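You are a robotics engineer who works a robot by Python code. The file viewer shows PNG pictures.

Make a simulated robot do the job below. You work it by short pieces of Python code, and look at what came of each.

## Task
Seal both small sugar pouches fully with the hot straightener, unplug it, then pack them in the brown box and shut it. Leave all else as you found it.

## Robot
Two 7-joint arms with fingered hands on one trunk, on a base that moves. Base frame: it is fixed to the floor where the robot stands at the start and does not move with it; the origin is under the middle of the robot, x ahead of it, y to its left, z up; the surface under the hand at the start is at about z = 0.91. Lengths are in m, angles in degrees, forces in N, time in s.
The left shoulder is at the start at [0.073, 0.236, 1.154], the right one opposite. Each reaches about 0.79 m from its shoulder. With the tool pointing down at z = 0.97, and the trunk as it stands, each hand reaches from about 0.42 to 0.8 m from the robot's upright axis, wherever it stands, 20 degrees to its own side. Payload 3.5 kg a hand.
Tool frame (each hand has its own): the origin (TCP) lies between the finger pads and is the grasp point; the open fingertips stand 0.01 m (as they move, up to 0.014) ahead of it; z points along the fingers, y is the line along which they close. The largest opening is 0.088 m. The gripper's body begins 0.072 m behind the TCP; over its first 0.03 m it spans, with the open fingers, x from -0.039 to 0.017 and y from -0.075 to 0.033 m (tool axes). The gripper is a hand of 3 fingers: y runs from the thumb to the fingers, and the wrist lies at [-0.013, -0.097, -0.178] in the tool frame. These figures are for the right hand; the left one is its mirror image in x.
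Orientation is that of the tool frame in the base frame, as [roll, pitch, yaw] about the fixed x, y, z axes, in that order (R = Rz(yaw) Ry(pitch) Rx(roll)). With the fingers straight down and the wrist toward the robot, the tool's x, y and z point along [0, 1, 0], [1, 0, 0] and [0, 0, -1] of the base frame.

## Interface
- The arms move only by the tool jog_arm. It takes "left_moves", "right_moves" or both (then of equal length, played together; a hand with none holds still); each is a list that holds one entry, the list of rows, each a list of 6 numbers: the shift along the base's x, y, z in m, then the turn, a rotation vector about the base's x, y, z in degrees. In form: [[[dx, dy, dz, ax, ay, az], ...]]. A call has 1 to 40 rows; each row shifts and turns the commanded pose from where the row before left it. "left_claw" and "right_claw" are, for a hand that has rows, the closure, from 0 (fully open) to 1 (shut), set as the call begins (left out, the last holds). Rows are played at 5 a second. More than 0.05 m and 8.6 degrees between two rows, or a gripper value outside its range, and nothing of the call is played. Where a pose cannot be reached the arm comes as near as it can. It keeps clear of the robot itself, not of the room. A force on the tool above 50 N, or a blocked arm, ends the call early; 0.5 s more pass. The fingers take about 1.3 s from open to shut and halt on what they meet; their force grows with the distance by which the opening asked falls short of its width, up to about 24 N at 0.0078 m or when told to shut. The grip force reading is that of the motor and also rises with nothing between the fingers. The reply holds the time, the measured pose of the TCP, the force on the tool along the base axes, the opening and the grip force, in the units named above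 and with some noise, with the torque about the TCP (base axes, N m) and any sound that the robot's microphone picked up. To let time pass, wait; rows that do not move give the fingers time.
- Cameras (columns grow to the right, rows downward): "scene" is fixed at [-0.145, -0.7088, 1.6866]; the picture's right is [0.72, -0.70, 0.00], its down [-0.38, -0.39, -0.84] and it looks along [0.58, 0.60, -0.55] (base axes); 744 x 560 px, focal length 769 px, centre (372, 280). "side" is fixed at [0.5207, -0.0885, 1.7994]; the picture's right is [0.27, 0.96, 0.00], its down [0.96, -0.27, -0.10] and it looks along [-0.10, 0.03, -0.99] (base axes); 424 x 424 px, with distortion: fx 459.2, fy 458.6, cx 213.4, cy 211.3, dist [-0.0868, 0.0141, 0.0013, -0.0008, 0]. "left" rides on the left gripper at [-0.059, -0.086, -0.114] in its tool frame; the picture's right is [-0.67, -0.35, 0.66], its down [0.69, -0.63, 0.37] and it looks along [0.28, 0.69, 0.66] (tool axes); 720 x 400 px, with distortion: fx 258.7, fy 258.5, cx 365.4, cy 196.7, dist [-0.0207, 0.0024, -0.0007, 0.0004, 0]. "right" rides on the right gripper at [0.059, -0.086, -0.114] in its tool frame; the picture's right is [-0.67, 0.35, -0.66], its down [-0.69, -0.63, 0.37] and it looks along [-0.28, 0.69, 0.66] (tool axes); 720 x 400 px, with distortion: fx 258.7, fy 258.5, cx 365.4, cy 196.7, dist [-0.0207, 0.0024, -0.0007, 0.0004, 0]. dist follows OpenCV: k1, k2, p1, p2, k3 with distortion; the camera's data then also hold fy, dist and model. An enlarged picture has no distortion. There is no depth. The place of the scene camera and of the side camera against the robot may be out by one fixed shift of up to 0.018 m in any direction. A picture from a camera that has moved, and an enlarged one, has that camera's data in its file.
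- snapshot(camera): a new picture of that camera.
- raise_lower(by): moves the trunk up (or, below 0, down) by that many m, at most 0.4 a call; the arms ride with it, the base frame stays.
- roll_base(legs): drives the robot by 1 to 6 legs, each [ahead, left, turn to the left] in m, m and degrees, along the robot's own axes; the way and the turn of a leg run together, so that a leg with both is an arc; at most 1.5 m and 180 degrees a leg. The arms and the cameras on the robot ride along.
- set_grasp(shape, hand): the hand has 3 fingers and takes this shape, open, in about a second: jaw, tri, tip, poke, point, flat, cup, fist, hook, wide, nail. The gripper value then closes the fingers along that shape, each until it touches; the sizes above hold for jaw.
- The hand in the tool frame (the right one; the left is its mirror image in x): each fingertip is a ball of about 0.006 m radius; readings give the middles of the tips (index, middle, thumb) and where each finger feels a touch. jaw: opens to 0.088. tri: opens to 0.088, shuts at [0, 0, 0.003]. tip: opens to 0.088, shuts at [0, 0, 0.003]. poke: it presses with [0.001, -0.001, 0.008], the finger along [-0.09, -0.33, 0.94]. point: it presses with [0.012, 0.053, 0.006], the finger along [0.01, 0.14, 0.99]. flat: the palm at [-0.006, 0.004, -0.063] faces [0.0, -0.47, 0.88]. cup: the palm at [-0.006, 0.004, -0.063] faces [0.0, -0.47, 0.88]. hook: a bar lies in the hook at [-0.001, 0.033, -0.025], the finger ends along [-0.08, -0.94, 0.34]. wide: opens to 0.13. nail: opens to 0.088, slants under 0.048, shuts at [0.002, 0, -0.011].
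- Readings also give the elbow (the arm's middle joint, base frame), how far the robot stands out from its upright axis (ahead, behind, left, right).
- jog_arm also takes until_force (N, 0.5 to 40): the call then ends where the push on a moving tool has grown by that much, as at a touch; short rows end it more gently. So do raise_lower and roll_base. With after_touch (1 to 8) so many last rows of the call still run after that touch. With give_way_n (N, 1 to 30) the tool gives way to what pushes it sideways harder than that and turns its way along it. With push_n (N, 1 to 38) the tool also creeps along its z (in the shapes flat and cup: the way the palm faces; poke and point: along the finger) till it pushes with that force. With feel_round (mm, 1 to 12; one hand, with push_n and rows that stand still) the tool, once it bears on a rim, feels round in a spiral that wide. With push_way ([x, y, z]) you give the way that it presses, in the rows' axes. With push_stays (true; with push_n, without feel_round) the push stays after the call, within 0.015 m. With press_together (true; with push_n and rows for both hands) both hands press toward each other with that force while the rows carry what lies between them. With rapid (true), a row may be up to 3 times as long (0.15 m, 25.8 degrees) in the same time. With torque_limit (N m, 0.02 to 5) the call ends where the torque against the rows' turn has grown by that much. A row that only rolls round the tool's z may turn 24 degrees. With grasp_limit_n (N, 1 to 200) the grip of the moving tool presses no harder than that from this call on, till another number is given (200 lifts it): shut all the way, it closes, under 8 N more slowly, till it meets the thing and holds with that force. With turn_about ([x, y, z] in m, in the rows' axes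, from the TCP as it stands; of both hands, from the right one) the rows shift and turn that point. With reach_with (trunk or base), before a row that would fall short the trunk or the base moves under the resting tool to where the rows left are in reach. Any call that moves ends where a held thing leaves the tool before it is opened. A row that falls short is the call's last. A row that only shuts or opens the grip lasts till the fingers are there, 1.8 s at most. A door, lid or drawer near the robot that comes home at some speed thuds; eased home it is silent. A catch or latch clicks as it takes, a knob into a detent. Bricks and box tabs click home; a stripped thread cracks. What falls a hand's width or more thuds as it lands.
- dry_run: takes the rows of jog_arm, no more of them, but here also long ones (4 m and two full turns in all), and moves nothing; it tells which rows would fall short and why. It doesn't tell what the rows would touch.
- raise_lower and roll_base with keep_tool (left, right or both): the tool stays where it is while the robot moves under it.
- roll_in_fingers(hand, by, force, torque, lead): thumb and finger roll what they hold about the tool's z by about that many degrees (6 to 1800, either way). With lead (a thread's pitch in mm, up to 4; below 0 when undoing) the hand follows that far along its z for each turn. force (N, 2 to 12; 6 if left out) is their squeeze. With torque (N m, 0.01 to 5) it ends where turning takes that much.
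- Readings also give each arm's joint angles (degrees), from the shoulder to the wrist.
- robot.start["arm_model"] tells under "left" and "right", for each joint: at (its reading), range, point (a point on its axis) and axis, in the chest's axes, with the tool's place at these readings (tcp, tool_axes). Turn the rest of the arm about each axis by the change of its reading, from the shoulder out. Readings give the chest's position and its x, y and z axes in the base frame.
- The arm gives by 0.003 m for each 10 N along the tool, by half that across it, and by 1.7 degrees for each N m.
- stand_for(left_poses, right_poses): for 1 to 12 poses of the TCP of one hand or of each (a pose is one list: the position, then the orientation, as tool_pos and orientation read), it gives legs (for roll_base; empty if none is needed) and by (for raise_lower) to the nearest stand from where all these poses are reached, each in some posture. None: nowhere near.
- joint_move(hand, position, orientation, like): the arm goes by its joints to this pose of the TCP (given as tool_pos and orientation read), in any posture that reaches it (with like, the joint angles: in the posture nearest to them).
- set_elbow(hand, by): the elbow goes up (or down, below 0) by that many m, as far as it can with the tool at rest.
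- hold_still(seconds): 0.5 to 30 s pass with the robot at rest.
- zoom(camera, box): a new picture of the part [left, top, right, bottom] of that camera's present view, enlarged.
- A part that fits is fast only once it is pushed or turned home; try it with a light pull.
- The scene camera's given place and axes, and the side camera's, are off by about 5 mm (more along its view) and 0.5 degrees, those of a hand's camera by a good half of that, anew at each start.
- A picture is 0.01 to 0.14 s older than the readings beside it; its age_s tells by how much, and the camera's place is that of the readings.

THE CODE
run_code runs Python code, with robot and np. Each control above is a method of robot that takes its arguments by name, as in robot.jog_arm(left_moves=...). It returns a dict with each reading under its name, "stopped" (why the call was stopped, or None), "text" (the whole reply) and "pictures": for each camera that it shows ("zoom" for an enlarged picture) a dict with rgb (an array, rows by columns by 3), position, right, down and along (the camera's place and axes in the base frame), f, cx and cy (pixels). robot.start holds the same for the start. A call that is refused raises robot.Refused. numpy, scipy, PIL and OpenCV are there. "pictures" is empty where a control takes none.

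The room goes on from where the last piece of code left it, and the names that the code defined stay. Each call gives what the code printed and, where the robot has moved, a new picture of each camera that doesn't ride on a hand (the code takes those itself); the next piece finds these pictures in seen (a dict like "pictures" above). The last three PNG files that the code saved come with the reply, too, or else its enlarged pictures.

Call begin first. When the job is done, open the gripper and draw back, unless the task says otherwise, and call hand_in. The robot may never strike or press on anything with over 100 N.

Request:
begin()

```text
The code runs in /workdir/runs/start0.
clock: 0.0
left_tool_pos: [0.5287, 0.1739, 1.0347]
left_orientation: [-179.9, 0.0, 90.0]
left_wrist_force: [1.0, 0.0, -0.8]
left_torque: [0.04, -0.02, 0.01]
left_finger_gap: 0.0875
left_grip_force: 0.0
left_shape: jaw
left_fingertips: [[-0.0051, 0.0492, 0.0014], [0.0093, 0.0498, 0.0032], [0.0008, -0.0491, 0.0009]]
left_joint angles: [73.3, 59.9, -44.8, 114.8, 93.2, -110.9, 99.3]
left_elbow: [0.3045, 0.4333, 1.1314]
right_tool_pos: [0.4792, -0.2915, 1.0981]
right_orientation: [-179.9, 0.0, 90.1]
right_wrist_force: [0.2, -0.4, 0.3]
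right_torque: [-0.01, 0.0, 0.0]
right_finger_gap: 0.0876
right_grip_force: 0.0
right_shape: jaw
right_fingertips: [[0.0048, 0.0492, 0.0022], [-0.0083, 0.0494, 0.0036], [0.0002, -0.0492, 0.0006]]
right_joint angles: [76.7, 91.6, -46.1, 121.8, -127.4, 91.7, -153.9]
right_elbow: [0.1863, -0.5089, 1.2219]
trunk travel left (down, up): [-0.225, 0.23]
robot x, y, heading: [0.0016, -0.0002, -0.1]
stands out: [0.594, 0.23, 0.501, 0.577]
chest position: [0.0149, -0.0005, 1.1481]
chest axes: [[0.9898, 0.0001, -0.1428], [0.0, 1.0, 0.0004], [0.1428, -0.0004, 0.9898]]
at 0 s; pictures: scene, side
```

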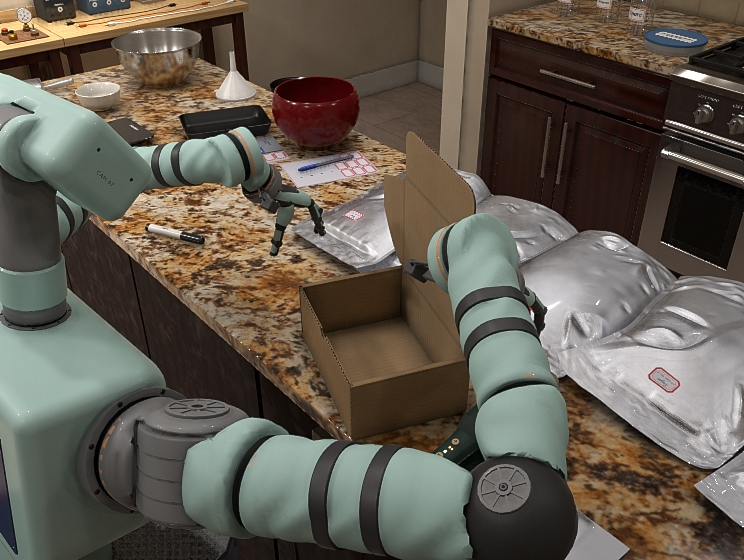

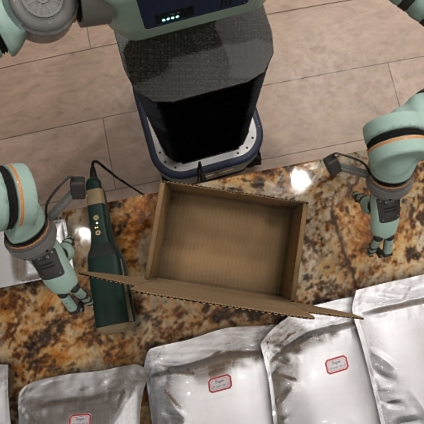

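```python
from PIL import Image
import os
def save(p,name,scale=1):
    im=Image.fromarray(np.asarray(p['rgb']).astype('uint8'))
    if scale!=1: im=im.resize((int(im.width*scale),int(im.height*scale)),Image.LANCZOS)
    im.save(name)
print(robot.start.keys())
print(robot.start['arm_model'])
for c in ['left','right']:
    r=robot.snapshot(camera=c); p=r['pictures'][c]
    save(p,c+'.png',1.5)
    print({k:v for k,v in p.items() if k!='rgb'})
p=robot.start['pictures']['side']; save(p,'side.png',2.5)
print({k:v for k,v in p.items() if k!='rgb'})
```

```text
dict_keys(['stopped', 'text', 'clock', 'left_tool_pos', 'left_orientation', 'left_wrist_force', 'left_torque', 'left_finger_gap', 'left_grip_force', 'left_shape', 'left_fingertips', 'left_joint angles', 'left_elbow', 'right_tool_pos', 'right_orientation', 'right_wrist_force', 'right_torque', 'right_finger_gap', 'right_grip_force', 'right_shape', 'right_fingertips', 'right_joint angles', 'right_elbow', 'trunk travel left (down, up)', 'robot x, y, heading', 'stands out', 'chest position', 'chest axes', 'pictures', 'arm_model'])
{'left': {'at': [73.31, 59.93, -44.84, 114.85, 93.17, -110.92, 99.31], 'range': [[-66.0, 170.0], [-23.0, 147.0], [-147.0, 147.0], [2.0, 144.0], [-164.0, 164.0], [-164.0, 164.0], [-172.0, 172.0]], 'point': [[0.0363, 0.1735, 0.0008], [0.0554, 0.2367, 0.0144], [0.1189, 0.3009, 0.0144], [0.2863, 0.4318, 0.0252], [0.3406, 0.3608, 0.0601], [0.3997, 0.1872, 0.1248], [0.4388, 0.1872, 0.0861]], 'axis': [[0.0009, -0.9555, -0.2951], [0.2844, -0.2827, 0.9161], [-0.7035, -0.7107, -0.0009], [0.2614, -0.2575, -0.9303], [-0.304, 0.8927, -0.3326], [-0.9566, 0.1391, -0.2559], [-0.7109, 0.0001, 0.7033]], 'slides': [False, False, False, False, False, False, False], 'tcp': [0.5213, 0.1745, -0.0372], 'tool_axes': [[-0.0008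, 1.0, -0.0009], [0.9895, 0.0009, 0.1445], [0.1445, -0.0008, -0.9895]]}, 'right': {'at': [76.74, 91.64, -46.11, 121.83, -127.38, 91.66, -153.88], 'range': [[-66.0, 170.0], [-23.0, 147.0], [-147.0, 147.0], [2.0, 144.0], [-164.0, 164.0], [-164.0, 164.0], [-172.0, 172.0]], 'point': [[0.0363, -0.1725, 0.0009], [0.0556, -0.2354, 0.0156], [0.0791, -0.3202, 0.0362], [0.1581, -0.5083, 0.0967], [0.2294, -0.4547, 0.132], [0.3403, -0.3028, 0.1811], [0.3794, -0.3028, 0.1424]], 'axis': [[-0.001, -0.9552, 0.2959], [-0.2265, -0.288, -0.9305], [0.2602, -0.9385, 0.2272], [-0.4875, 0.0754, 0.8699], [0.5709, 0.7813, 0.2523], [0.0873, 0.7775, -0.6228], [0.7108, 0.0001, -0.7034]], 'slides': [False, False, False, False, False, False, False], 'tcp': [0.4619, -0.2901, 0.0191], 'tool_axes': [[-0.0002, 1.0, 0.0], [0.9895, 0.0002, 0.1444], [0.1444, 0.0, -0.9895]]}}
{'position': array([0.4444, 0.1149, 1.1495]), 'right': array([-0.3483, -0.6702, -0.6554]), 'down': array([-0.6311,  0.6847, -0.3647]), 'along': array([ 0.6931,  0.2866, -0.6614]), 'f': 258.7, 'cx': 365.4, 'cy': 196.7, 'fy': 258.5, 'dist': array([-0.0207,  0.0024, -0.0007,  0.0004,  0.    ]), 'model': 'radial', 'age_s': 0.037}
{'position': array([ 0.3935, -0.2326,  1.2129]), 'right': array([ 0.3483, -0.6706,  0.655 ]), 'down': array([-0.6299, -0.6849, -0.3663]), 'along': array([ 0.6942, -0.285 , -0.661 ]), 'f': 258.7, 'cx': 365.4, 'cy': 196.7, 'fy': 258.5, 'dist': array([-0.0207,  0.0024, -0.0007,  0.0004,  0.    ]), 'model': 'radial', 'age_s': 0.033}
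{'position': array([ 0.5207, -0.0885,  1.7994]), 'right': array([0.2698, 0.9629, 0.    ]), 'down': array([ 0.9577, -0.2683, -0.1041]), 'along': array([-0.1002,  0.0281, -0.9946]), 'f': 459.2, 'cx': 213.4, 'cy': 211.3, 'fy': 458.6, 'dist': array([-0.0868,  0.0141,  0.0013, -0.0008,  0.    ]), 'model': 'radial', 'age_s': 0.044}
at 0 s; pictures: left.png, right.png, side.png
```

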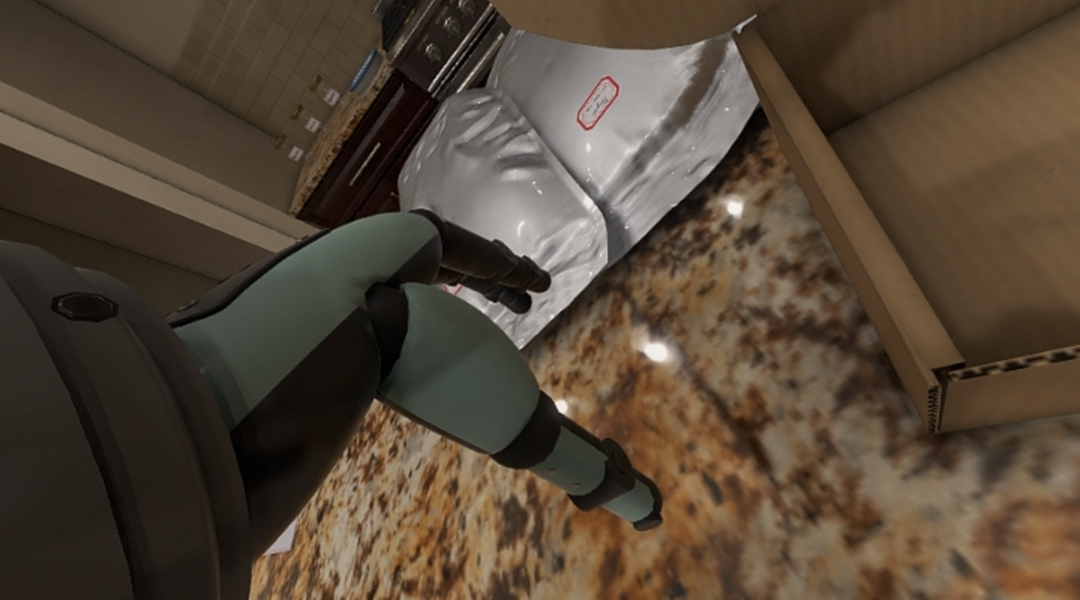

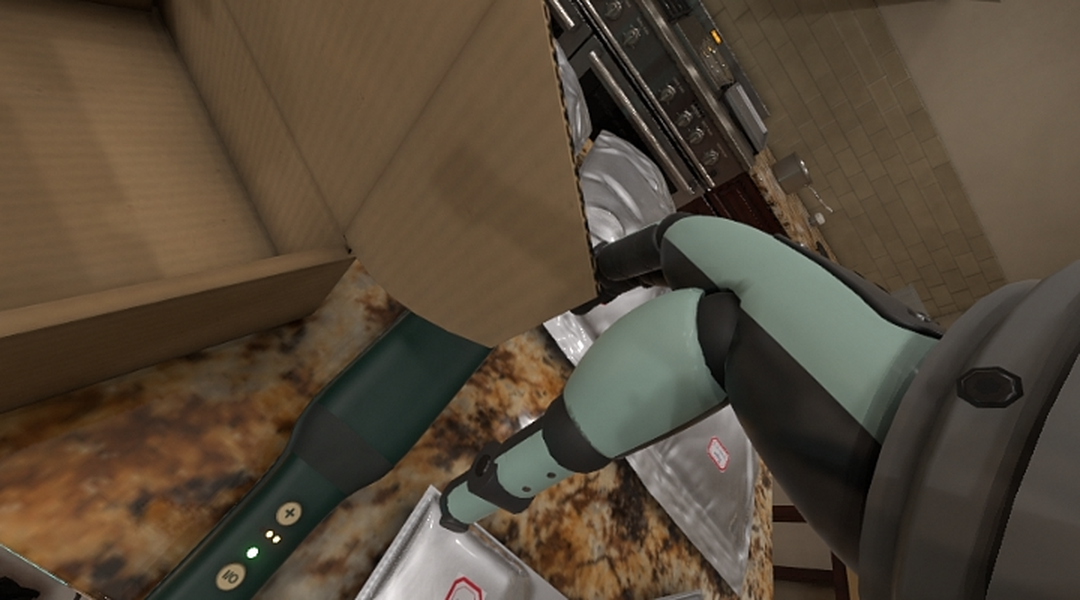

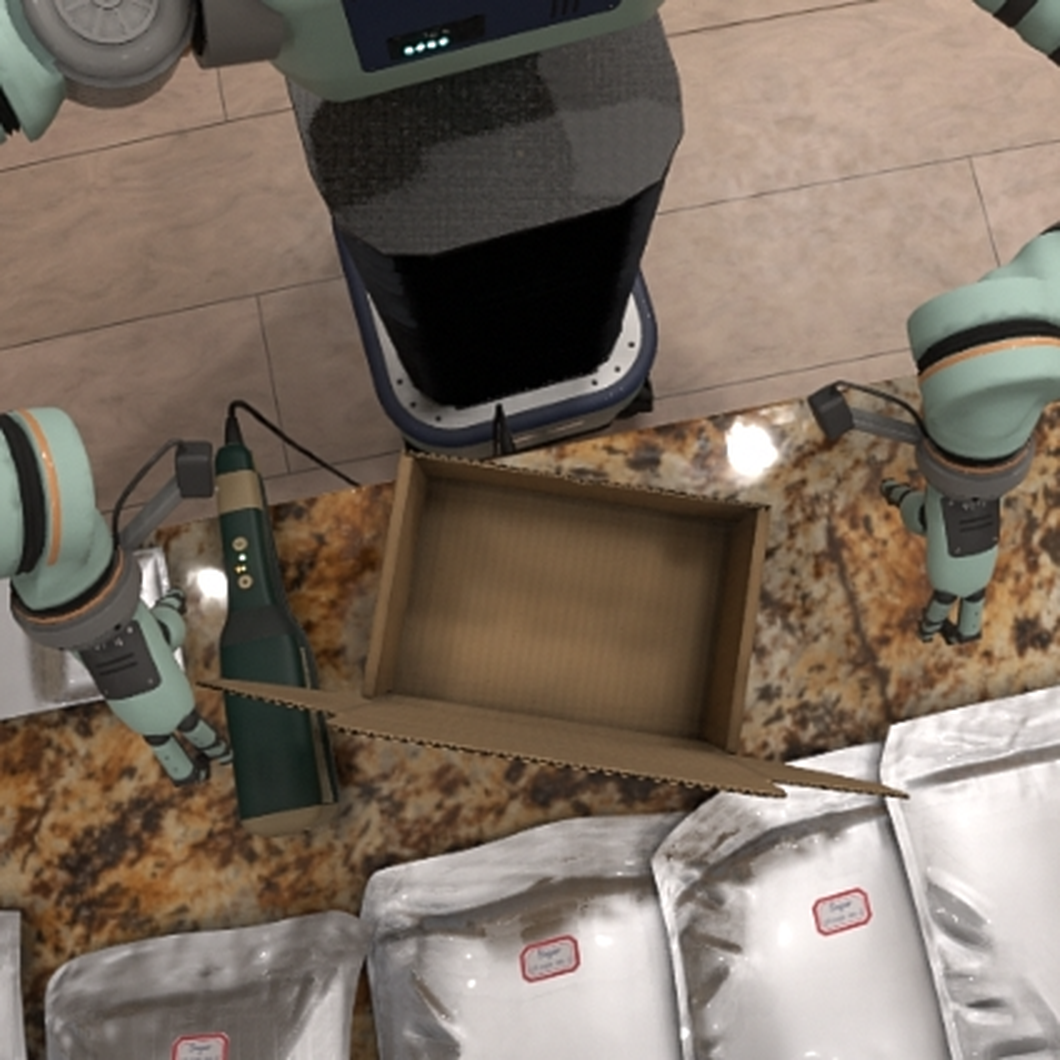

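```python
def zoom(cam,box,name=None):
    r=robot.zoom(camera=cam,box=box); p=r['pictures']['zoom']
    if name: save(p,name)
    return p
p=zoom('side',[0,140,200,360],'z1.png'); print(p['rgb'].shape, {k:v for k,v in p.items() if k!='rgb'})
p=zoom('scene',[400,330,744,560],'z2.png')
p=zoom('scene',[100,60,450,300],'z3.png')
```

```text
(424, 424, 3) {'position': array([ 0.5207, -0.0885,  1.7994]), 'right': array([0.2698, 0.9629, 0.    ]), 'down': array([ 0.9577, -0.2683, -0.1041]), 'along': array([-0.1002,  0.0281, -0.9946]), 'f': 862.9, 'cx': 419.2, 'cy': 137.1, 'age_s': 0.044}
at 0 s; pictures: z1.png, z2.png, z3.png
```

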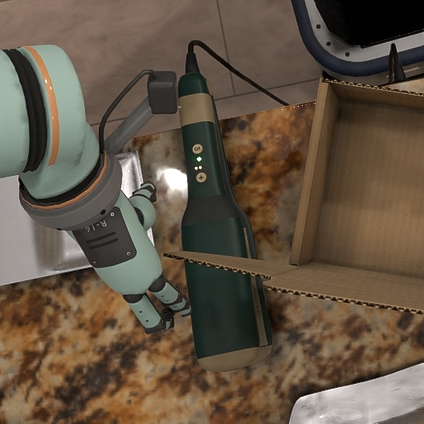

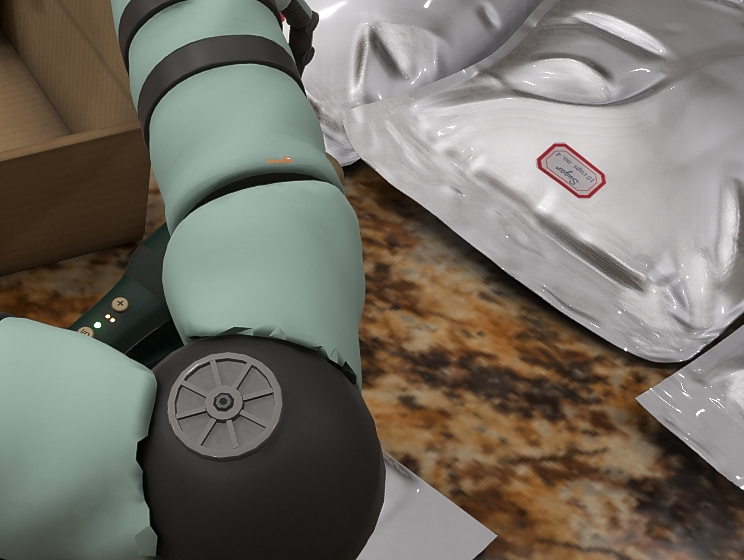

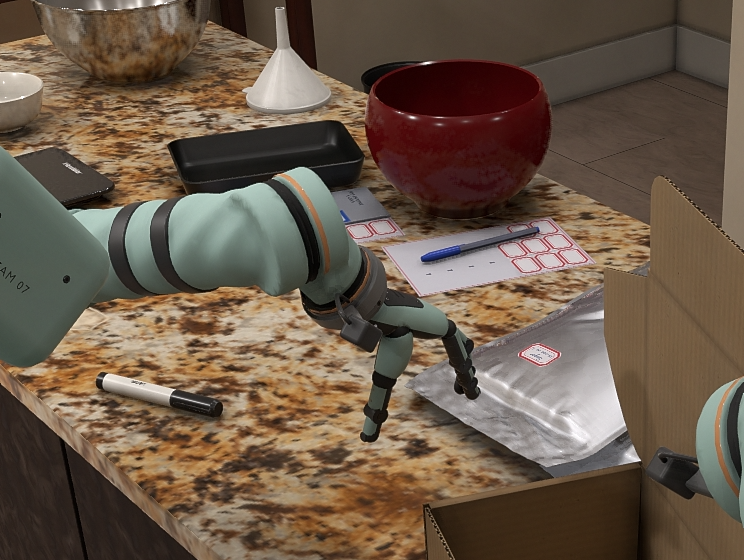

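```python
from scipy.spatial.transform import Rotation as Rot
import cv2, time
S={}
def upd(r):
    for k,v in r.items():
        if k not in('pictures','text'): S[k]=v
    return r
upd(robot.start)
def Rof(h): return Rot.from_euler('xyz',S[h+'_orientation'],degrees=True).as_matrix()
def Pof(h): return np.array(S[h+'_tool_pos'])
def eul(R): return Rot.from_matrix(R).as_euler('xyz',degrees=True)
def st(h=None):
    for hh in ([h] if h else ['left','right']):
        print(hh,'pos',S[hh+'_tool_pos'],'ori',S[hh+'_orientation'],'F',S[hh+'_wrist_force'],'T',S[hh+'_torque'],'gap',S[hh+'_finger_gap'],'gf',S[hh+'_grip_force'],'j',S[hh+'_joint angles'],'elb',S[hh+'_elbow'])
    print('t',S['clock'],'stopped',S['stopped'])
CMD={h:(Pof(h),Rof(h)) for h in ['left','right']}
def mkrows(p0,R0,p1,R1,step=0.03,astep=6,n=None):
    d=np.array(p1)-p0
    rv=Rot.from_matrix(R1@R0.T).as_rotvec(degrees=True)
    if n is None: n=int(max(1,np.ceil(np.linalg.norm(d)/step-1e-9),np.ceil(np.linalg.norm(rv)/astep-1e-9)))
    return [list(map(float,np.r_[d/n,rv/n]))]*n
def jog(h,rows,claw=None,**kw):
    a={h+'_moves':[rows]}
    if claw is not None: a[h+'_claw']=claw
    r=upd(robot.jog_arm(**a,**kw))
    if r['stopped']: print('STOPPED:',r['stopped'])
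    return r
def goto(h,p=None,R=None,step=0.03,astep=6,claw=None,**kw):
    p0,R0=Pof(h),Rof(h)
    if p is None: p=p0
    if R is None: R=R0
    rows=mkrows(p0,R0,p,R,step,astep)
    r=None
    for i in range(0,len(rows),40):
        r=jog(h,rows[i:i+40],claw,**kw)
        if r['stopped']: break
    return r
def rel(h,d,step=0.03,claw=None,**kw):
    d=np.array(d,float); n=int(max(1,np.ceil(np.linalg.norm(d)/step-1e-9)))
    return jog(h,[list(map(float,np.r_[d/n,0,0,0]))]*n,claw,**kw)
def snap(c,name=None,scale=1):
    r=robot.snapshot(camera=c); p=r['pictures'][c]
    if name: save(p,name,scale)
    return p
def ray(p,u,v):
    fx=p['f']; fy=p.get('fy',fx)
    if p.get('dist') is not None:
        K=np.array([[fx,0,p['cx']],[0,fy,p['cy']],[0,0,1]])
        x,y=cv2.undistortPoints(np.array([[[u,v]]],float),K,np.array(p['dist']))[0,0]
    else: x,y=(u-p['cx'])/fx,(v-p['cy'])/fy
    d=np.array(p['right'])*x+np.array(p['down'])*y+np.array(p['along'])
    return np.array(p['position']),d/np.linalg.norm(d)
def onz(p,u,v,z):
    o,d=ray(p,u,v); return o+d*(z-o[2])/d[2]
def proj(p,X):
    d=np.array(X,float)-np.array(p['position'])
    x,y,z=d@np.array(p['right']),d@np.array(p['down']),d@np.array(p['along'])
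    x/=z;y/=z
    if p.get('dist') is not None:
        k1,k2,p1,p2,k3=p['dist']; r2=x*x+y*y; f=1+k1*r2+k2*r2*r2+k3*r2**3
        x,y=x*f+2*p1*x*y+p2*(r2+2*x*x), y*f+p1*(r2+2*y*y)+2*p2*x*y
    return np.array([p['cx']+p['f']*x,p['cy']+p.get('fy',p['f'])*y])
def tri(*obs):
    A=np.zeros((3,3));b=np.zeros(3);rs=[]
    for p,u,v in obs:
        o,d=ray(p,u,v);M=np.eye(3)-np.outer(d,d);A+=M;b+=M@o;rs.append((o,M))
    X=np.linalg.solve(A,b)
    return X,[round(float(np.linalg.norm(M@(X-o))),4) for o,M in rs]
np.set_printoptions(precision=4,suppress=True)
side0=robot.start['pictures']['side']; scene0=robot.start['pictures']['scene']
r=rel('right',[0,-0.10,0.0]); r=rel('right',[-0.05,-0.10,0.12]); st('right')
print(r['text']); print(r['pictures'].keys())
pr=snap('right','r.png',1.5)
```

```text
right pos [0.4687, -0.4099, 1.1215] ori [-179.8, -0.1, 90.1] F [-0.2, -0.2, -0.4] T [-0.01, -0.01, 0.01] gap 0.0877 gf 0.0 j [67.2, 109.1, -43.2, 111.0, -105.5, 76.1, -172.8] elb [0.1041, -0.5172, 1.2504]
t 3.2 stopped None
clock: 3.2
left_tool_pos: [0.5292, 0.1736, 1.0347]
left_orientation: [-179.9, 0.0, 89.9]
left_wrist_force: [-0.4, 0.2, 0.7]
left_torque: [0.01, 0.04, -0.01]
left_finger_gap: 0.0875
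left_grip_force: 0.0
left_shape: jaw
left_fingertips: [[-0.0051, 0.0492, 0.0014], [0.0093, 0.0498, 0.0032], [0.0008, -0.0491, 0.0009]]
left_joint angles: [73.4, 59.9, -44.9, 114.7, 93.2, -110.9, 99.2]
left_elbow: [0.3045, 0.4333, 1.1314]
right_tool_pos: [0.4687, -0.4099, 1.1215]
right_orientation: [-179.8, -0.1, 90.1]
right_wrist_force: [-0.2, -0.2, -0.4]
right_torque: [-0.01, -0.01, 0.01]
right_finger_gap: 0.0877
right_grip_force: 0.0
right_shape: jaw
right_fingertips: [[0.0048, 0.0492, 0.0022], [-0.0083, 0.0494, 0.0036], [0.0002, -0.0492, 0.0006]]
right_joint angles: [67.2, 109.1, -43.2, 111.0, -105.5, 76.1, -172.8]
right_elbow: [0.1041, -0.5172, 1.2504]
right hand out of reach, approached as far as the arm can: row 2 (row 2: joint 7 at its end (1 is at the shoulder); short by 0.023 m and 0.0 degrees)
right joints allow a turn about the tool's z of: [340.0, 0.0]
trunk travel left (down, up): [-0.225, 0.23]
robot x, y, heading: [0.0016, -0.0002, -0.1]
stands out: [0.594, 0.23, 0.5, 0.593]
chest position: [0.0149, -0.0008, 1.1481]
chest axes: [[0.9898, 0.0001, -0.1428], [0.0, 1.0, 0.0007], [0.1428, -0.0007, 0.9898]]
dict_keys([])
at 3 s; pictures: scene, side, r.png
```

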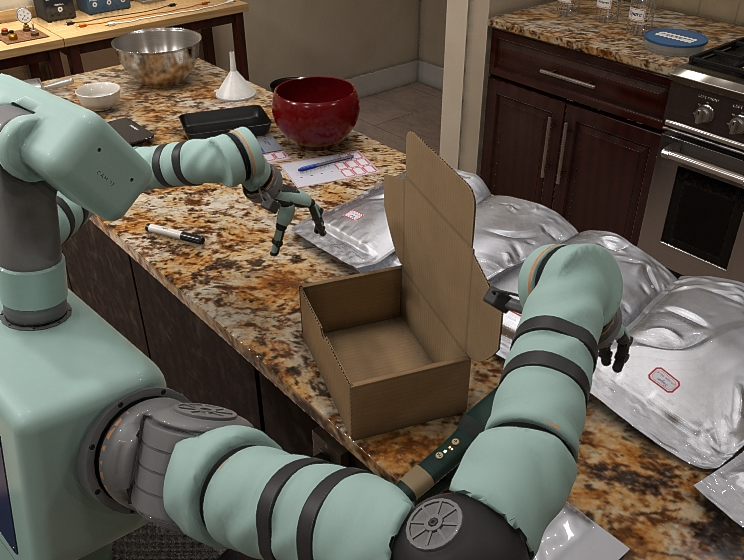

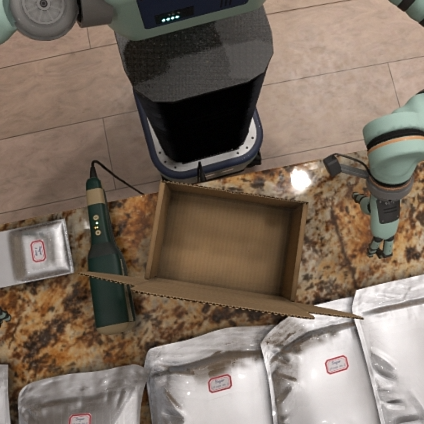

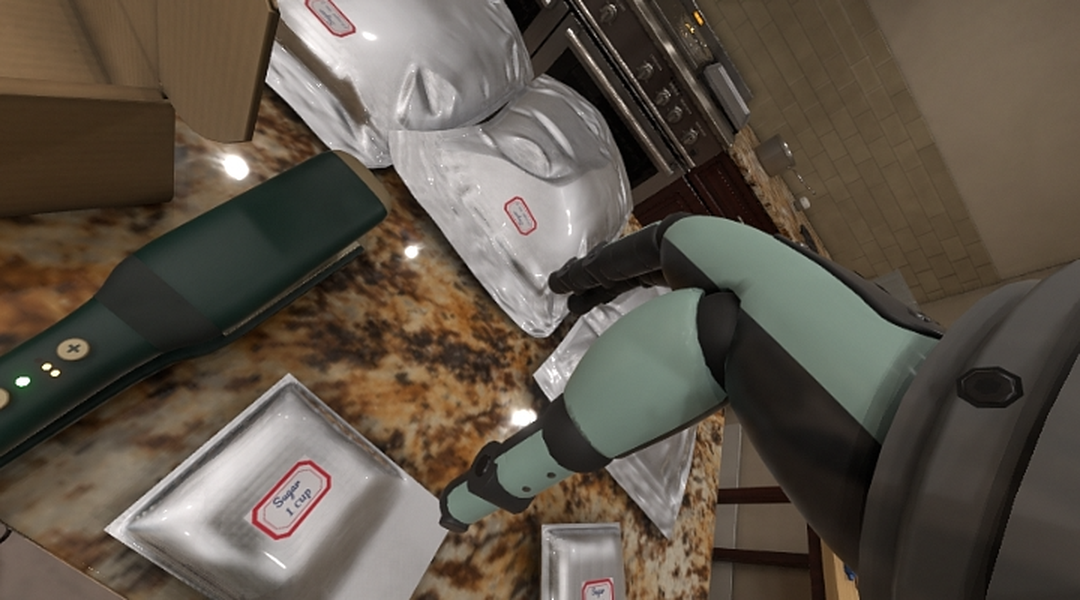

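```python
r=upd(robot.roll_base(legs=[[-0.25,0,0]])); print(r['text'])
pr1=snap('right','r.png',1.5)
pl1=snap('left','l.png',1.5)
```

```text
clock: 5.4
left_tool_pos: [0.2814, 0.1725, 1.0358]
left_orientation: [-180.0, 0.0, 89.9]
left_wrist_force: [0.4, 0.1, -0.3]
left_torque: [-0.03, 0.01, 0.02]
left_finger_gap: 0.0875
left_grip_force: 0.1
left_shape: jaw
left_fingertips: [[-0.0051, 0.0492, 0.0014], [0.0093, 0.0498, 0.0032], [0.0008, -0.0491, 0.0009]]
left_joint angles: [73.4, 59.9, -44.9, 114.8, 93.2, -110.9, 99.3]
left_elbow: [0.0551, 0.4317, 1.1308]
right_tool_pos: [0.2189, -0.4085, 1.1223]
right_orientation: [180.0, -0.1, 90.1]
right_wrist_force: [-0.2, -0.4, 0.7]
right_torque: [0.02, -0.03, 0.01]
right_finger_gap: 0.0877
right_grip_force: 0.1
right_shape: jaw
right_fingertips: [[0.0048, 0.0492, 0.0022], [-0.0083, 0.0494, 0.0036], [0.0002, -0.0492, 0.0006]]
right_joint angles: [67.1, 109.2, -43.2, 111.1, -105.5, 76.1, -172.8]
right_elbow: [-0.1422, -0.5188, 1.2544]
trunk travel left (down, up): [-0.225, 0.229]
robot x, y, heading: [-0.2457, -0.0001, 0.0]
stands out: [0.592, 0.246, 0.501, 0.593]
chest position: [-0.2333, -0.0017, 1.1483]
chest axes: [[0.9901, 0.0001, -0.1407], [0.0, 1.0, 0.0006], [0.1407, -0.0006, 0.9901]]
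at 5 s; pictures: scene, side, r.png, l.png
```

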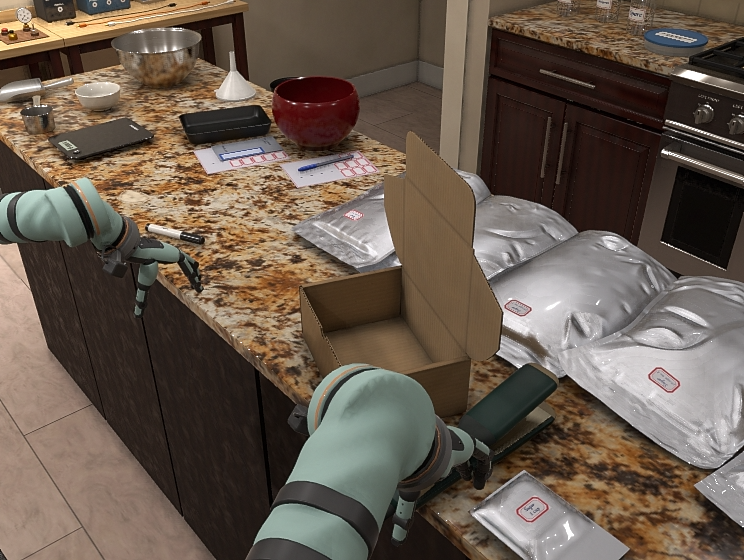

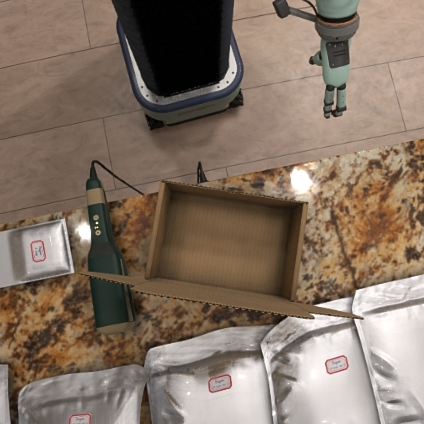

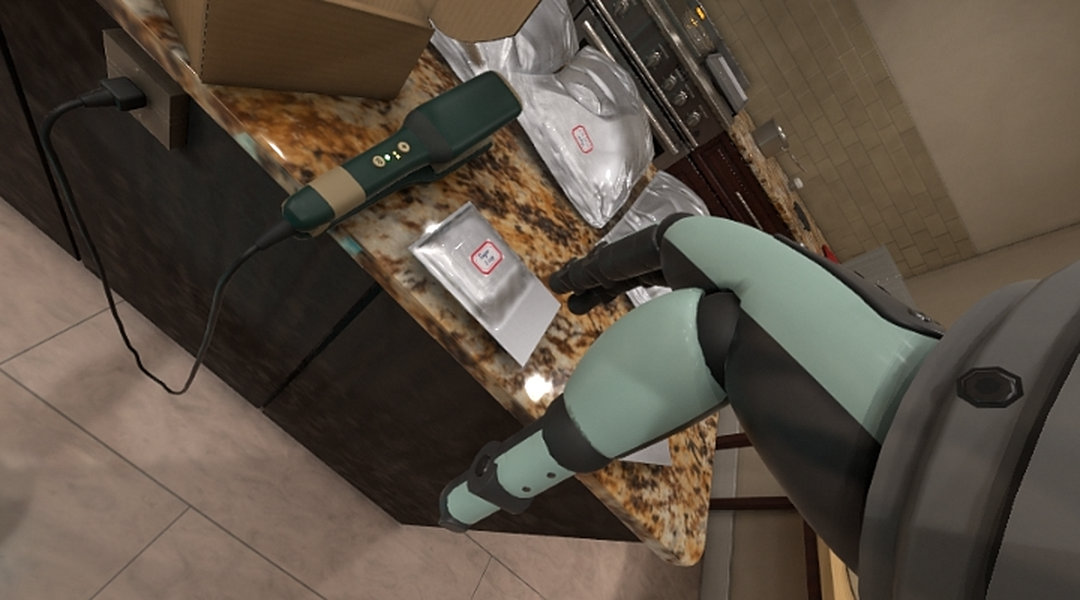

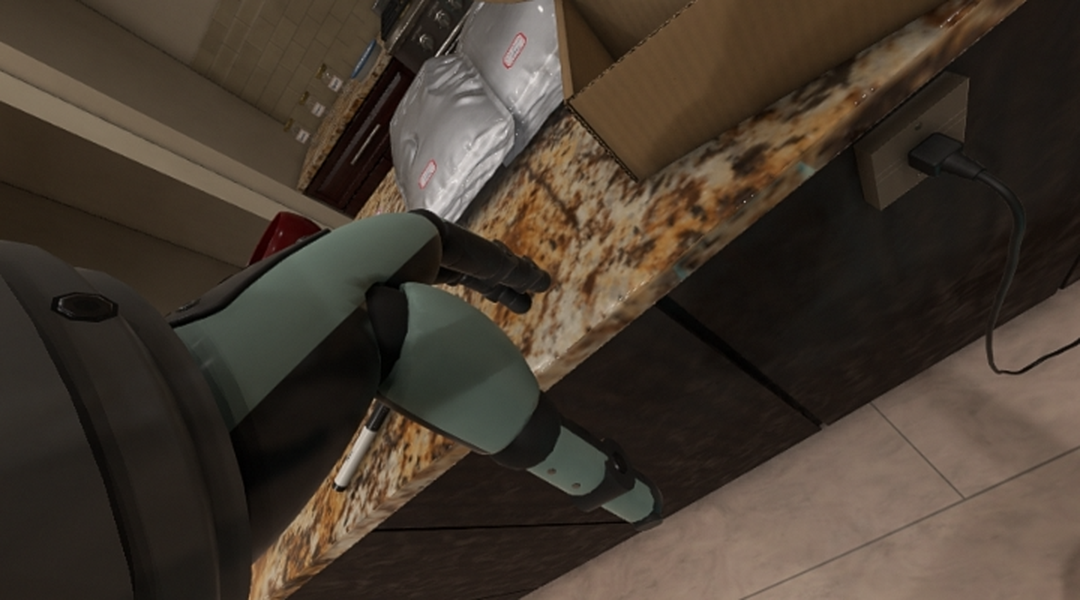

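```python
r=upd(robot.roll_base(legs=[[-0.12,-0.35,0]])); st()
pr2=snap('right','r.png',1.5)
pl2=snap('left','l.png',1.5)
```

```text
left pos [0.1611, -0.1783, 1.0352] ori [-180.0, -0.2, 90.4] F [-0.7, -1.3, 0.7] T [0.01, 0.0, -0.04] gap 0.0875 gf 0.2 j [73.4, 59.9, -44.9, 114.8, 93.3, -111.0, 99.3] elb [-0.0672, 0.0802, 1.1347]
right pos [0.1028, -0.7606, 1.1221] ori [-179.9, -0.3, 90.2] F [-0.2, -1.0, 0.0] T [0.04, 0.04, 0.01] gap 0.0877 gf 0.0 j [67.2, 109.2, -43.2, 111.0, -105.4, 76.2, -172.9] elb [-0.2657, -0.8714, 1.253]
t 8.2 stopped None
at 8 s; pictures: scene, side, r.png, l.png
```

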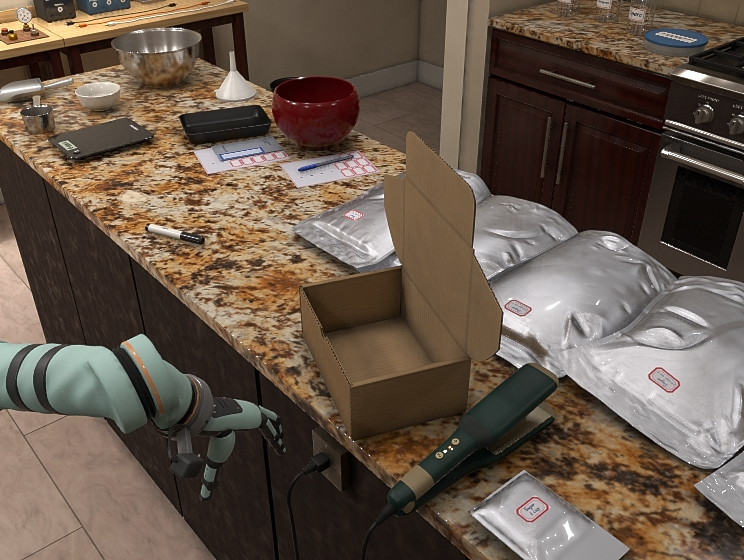

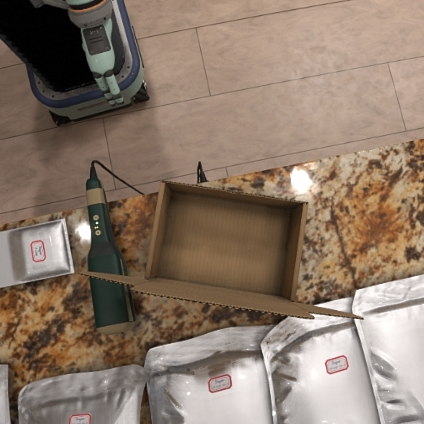

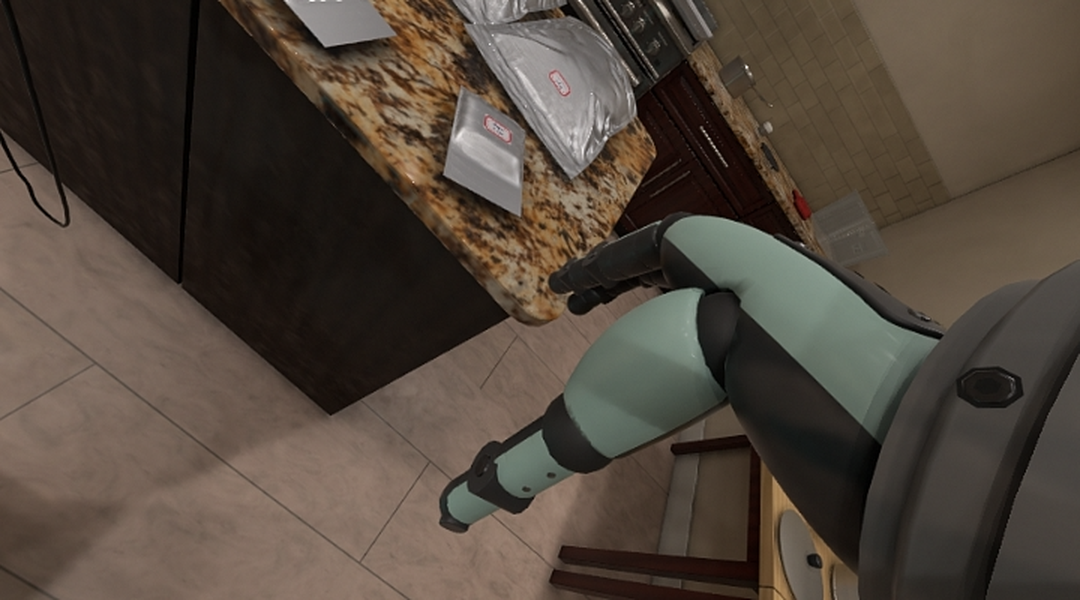

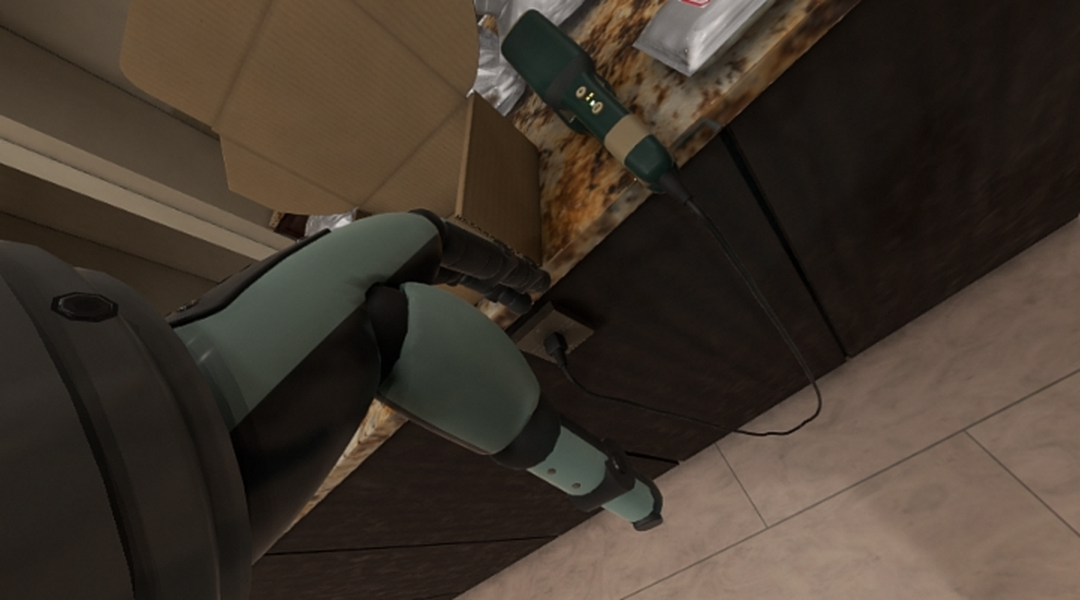

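```python
sc1=seen['scene']; sd1=seen['side']
zs1=zoom('scene',[370,350,640,560],'z1.png')
zs2=zoom('scene',[440,350,580,480],'z2.png')
zs3=zoom('scene',[270,120,540,450],'z3.png')
```

```text
at 8 s; pictures: z1.png, z2.png, z3.png
```

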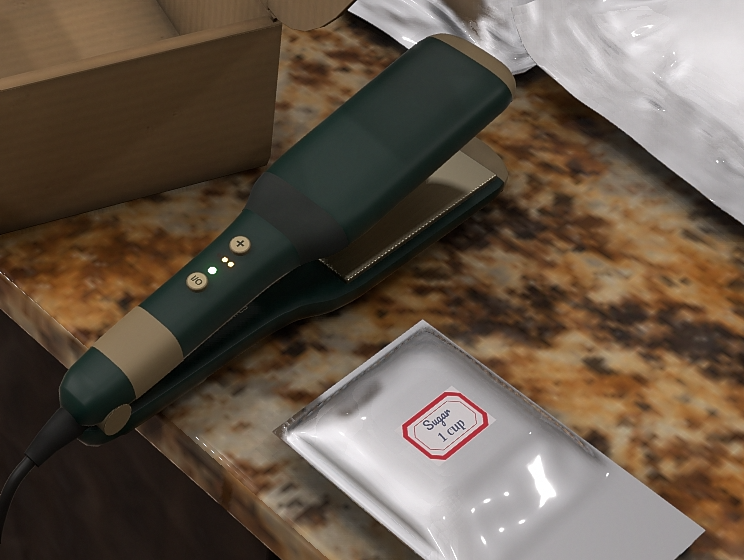

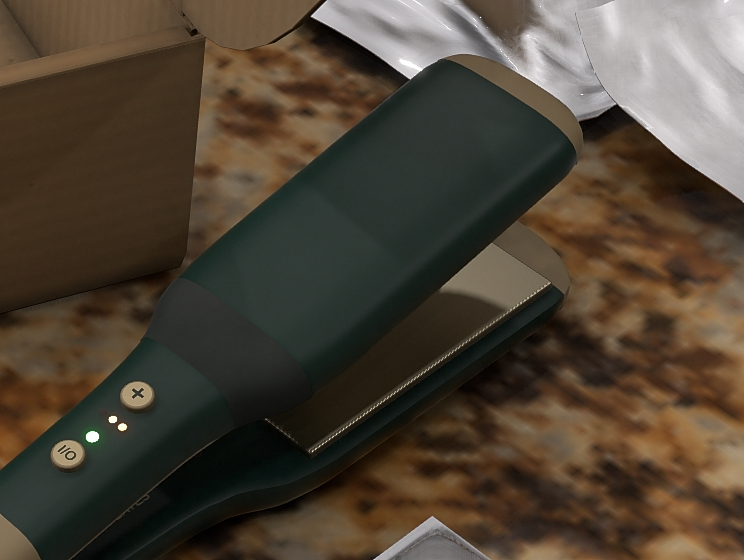

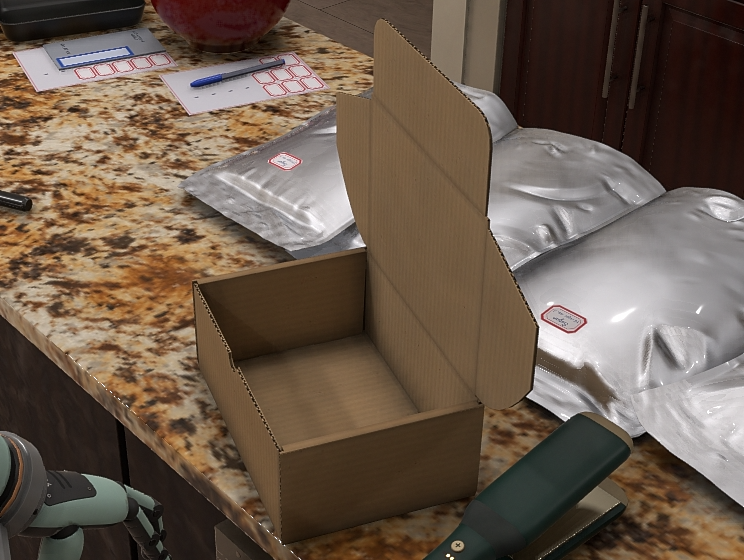

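```python
zd1=zoom('side',[0,150,190,340],None); save(zd1,'z1.png',2)
zd2=zoom('side',[130,150,370,390],None); save(zd2,'z2.png',2)
zd3=zoom('side',[0,205,95,300],None); save(zd3,'z3.png',2)
```

```text
at 8 s; pictures: z1.png, z2.png, z3.png
```

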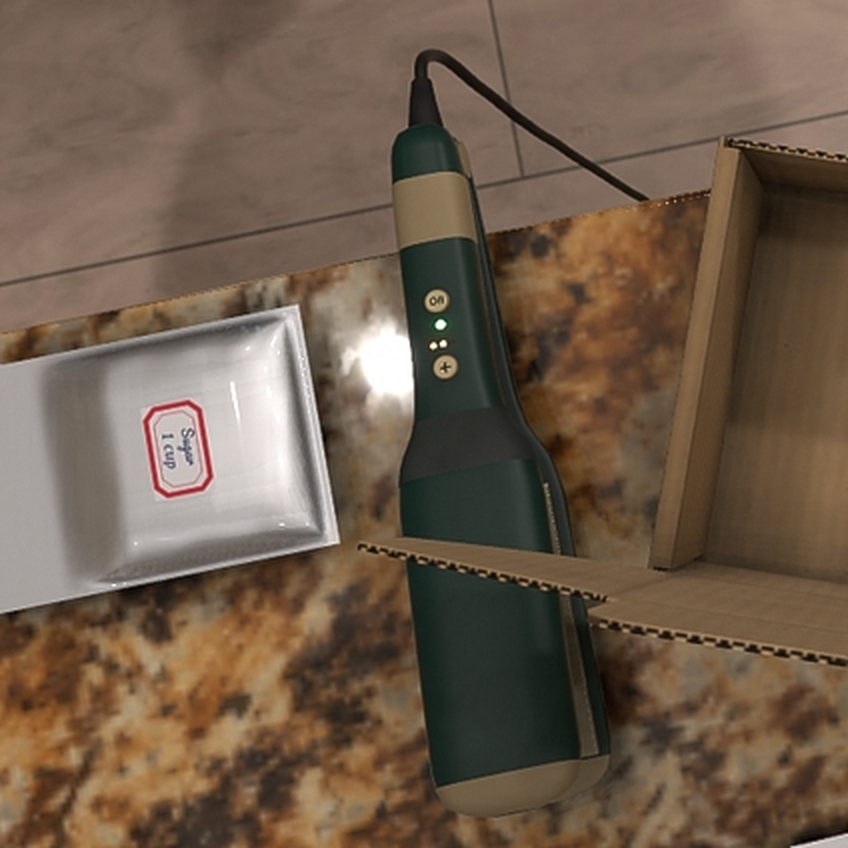

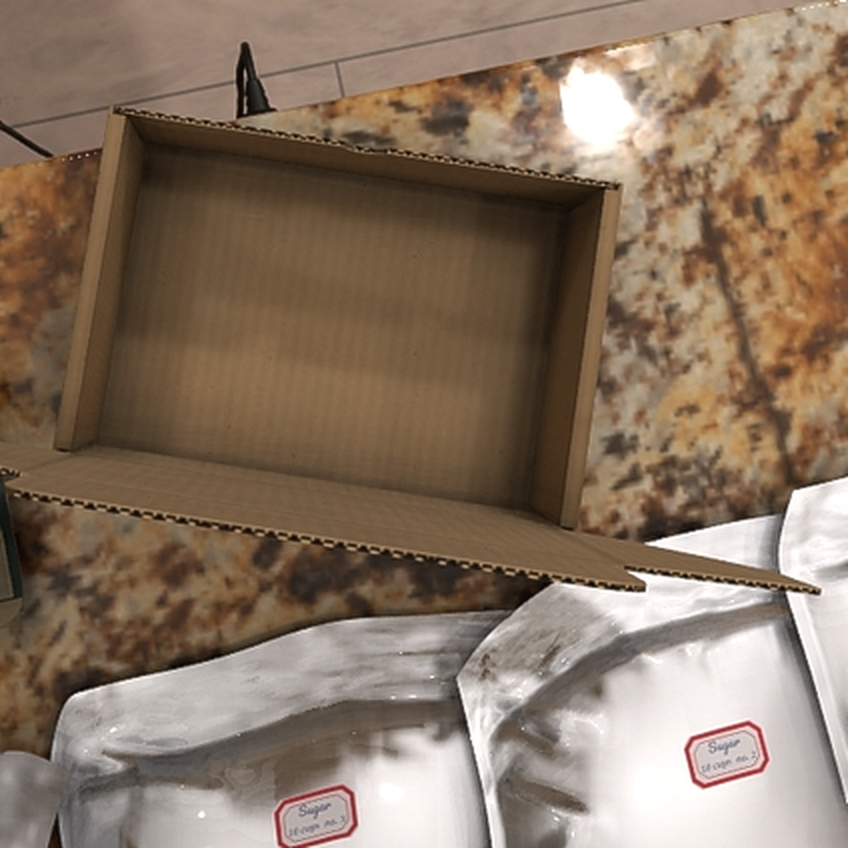

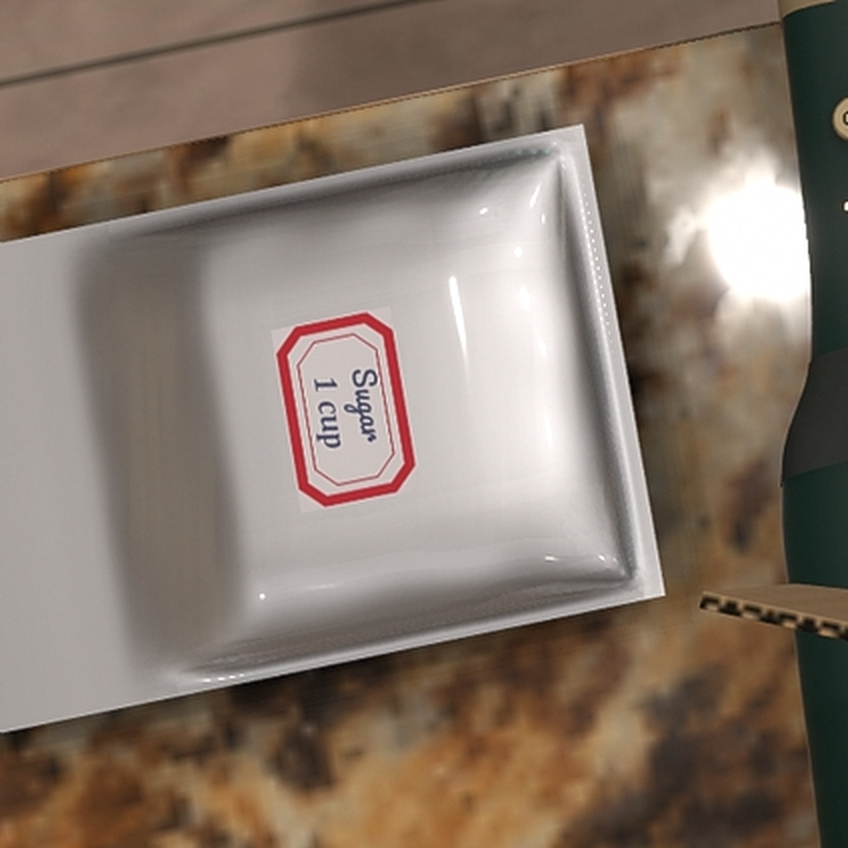

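```python
def o(p,u,v,s=1): return (p,(u+0.5)/s-0.5,(v+0.5)/s-0.5)
F={
'io':dict(fix=[o(zs2,67,454),o(zd1,437,300,2)],hand=[o(pr1,378,161,1.5),o(pl2,597,107,1.5)]),
'plus':dict(fix=[o(zs2,136,394),o(zd1,446,367,2)],hand=[o(pr1,404,146,1.5),o(pl2,581,92,1.5),o(pr,72,349,1.5)]),
'p1bf':dict(fix=[o(zs1,421,320),o(zd3,665,596,2)],hand=[o(pr,289,374,1.5),o(pr1,470,201,1.5),o(pl2,634,45,1.5)]),
'p1bn':dict(fix=[o(zs1,273,431),o(zd3,583,125,2)],hand=[o(pr,105,528,1.5),o(pr1,409,247,1.5),o(pl2,689,75,1.5)]),
'p1mf':dict(fix=[],hand=[o(pr1,560,305,1.5),o(pr2,395,36,1.5)]),
'p1mn':dict(fix=[],hand=[o(pr1,524,367,1.5),o(pr2,326,47,1.5)]),
'boxFR':dict(fix=[o(zs3,280,451),o(zd2,113,107,2)],hand=[]),
'boxFL':dict(fix=[o(zs3,193,282),o(zd2,622,184,2)],hand=[]),
'boxBR':dict(fix=[o(zs3,484,404),o(zd2,55,449,2)],hand=[]),
'boxBL':dict(fix=[o(zs3,366,248),o(zd2,578,528,2)],hand=[]),
'plug':dict(fix=[],hand=[o(pr1,128,92,1.5),o(pl1,932,155,1.5),o(pl2,555,343,1.5)]),
}
for k,v in F.items():
    print(k, 'fix',tri(*v['fix']) if v['fix'] else None,'hand',tri(*v['hand']) if v['hand'] else None)
for uv in [(460,88),(525,128),(521,216),(443,174)]:
    print(onz(pr2,uv[0]/1.5,uv[1]/1.5,0.925))
print(onz(zs1,704,530,0.925))
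```

```text
io fix (array([ 0.3923, -0.2752,  0.9741]), [0.0028, 0.0028]) hand (array([ 0.3706, -0.2746,  0.9771]), [0.0025, 0.0025])
plus fix (array([ 0.4208, -0.2771,  0.9796]), [0.0025, 0.0025]) hand (array([ 0.4094, -0.2752,  0.9752]), [0.0027, 0.0045, 0.0021])
p1bf fix (array([ 0.4766, -0.3478,  0.9402]), [0.0021, 0.0021]) hand (array([ 0.4656, -0.347 ,  0.9348]), [0.0025, 0.0031, 0.0054])
p1bn fix (array([ 0.373 , -0.3408,  0.941 ]), [0.0027, 0.0027]) hand (array([ 0.3619, -0.3391,  0.9367]), [0.0024, 0.0026, 0.0044])
p1mf fix None hand (array([ 0.4547, -0.5017,  0.9331]), [0.0001, 0.0001])
p1mn fix None hand (array([ 0.3516, -0.4964,  0.9351]), [0.0004, 0.0004])
boxFR fix (array([ 0.3678, -0.1401,  1.0198]), [0.0028, 0.0028]) hand None
boxFL fix (array([0.4733, 0.0922, 1.0167]), [0.0037, 0.0037]) hand None
boxBR fix (array([ 0.5236, -0.2121,  1.019 ]), [0.0043, 0.0043]) hand None
boxBL fix (array([0.6293, 0.022 , 1.0162]), [0.0049, 0.0049]) hand None
plug fix None hand (array([ 0.3578, -0.065 ,  0.8178]), [0.0041, 0.0018, 0.0043])
[ 0.4972 -0.582   0.925 ]
[ 0.5567 -0.672   0.925 ]
[ 0.4077 -0.7499  0.925 ]
[ 0.3572 -0.6539  0.925 ]
[ 0.4801 -0.5029  0.925 ]
at 8 s; pictures: none, as the robot has not moved
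```

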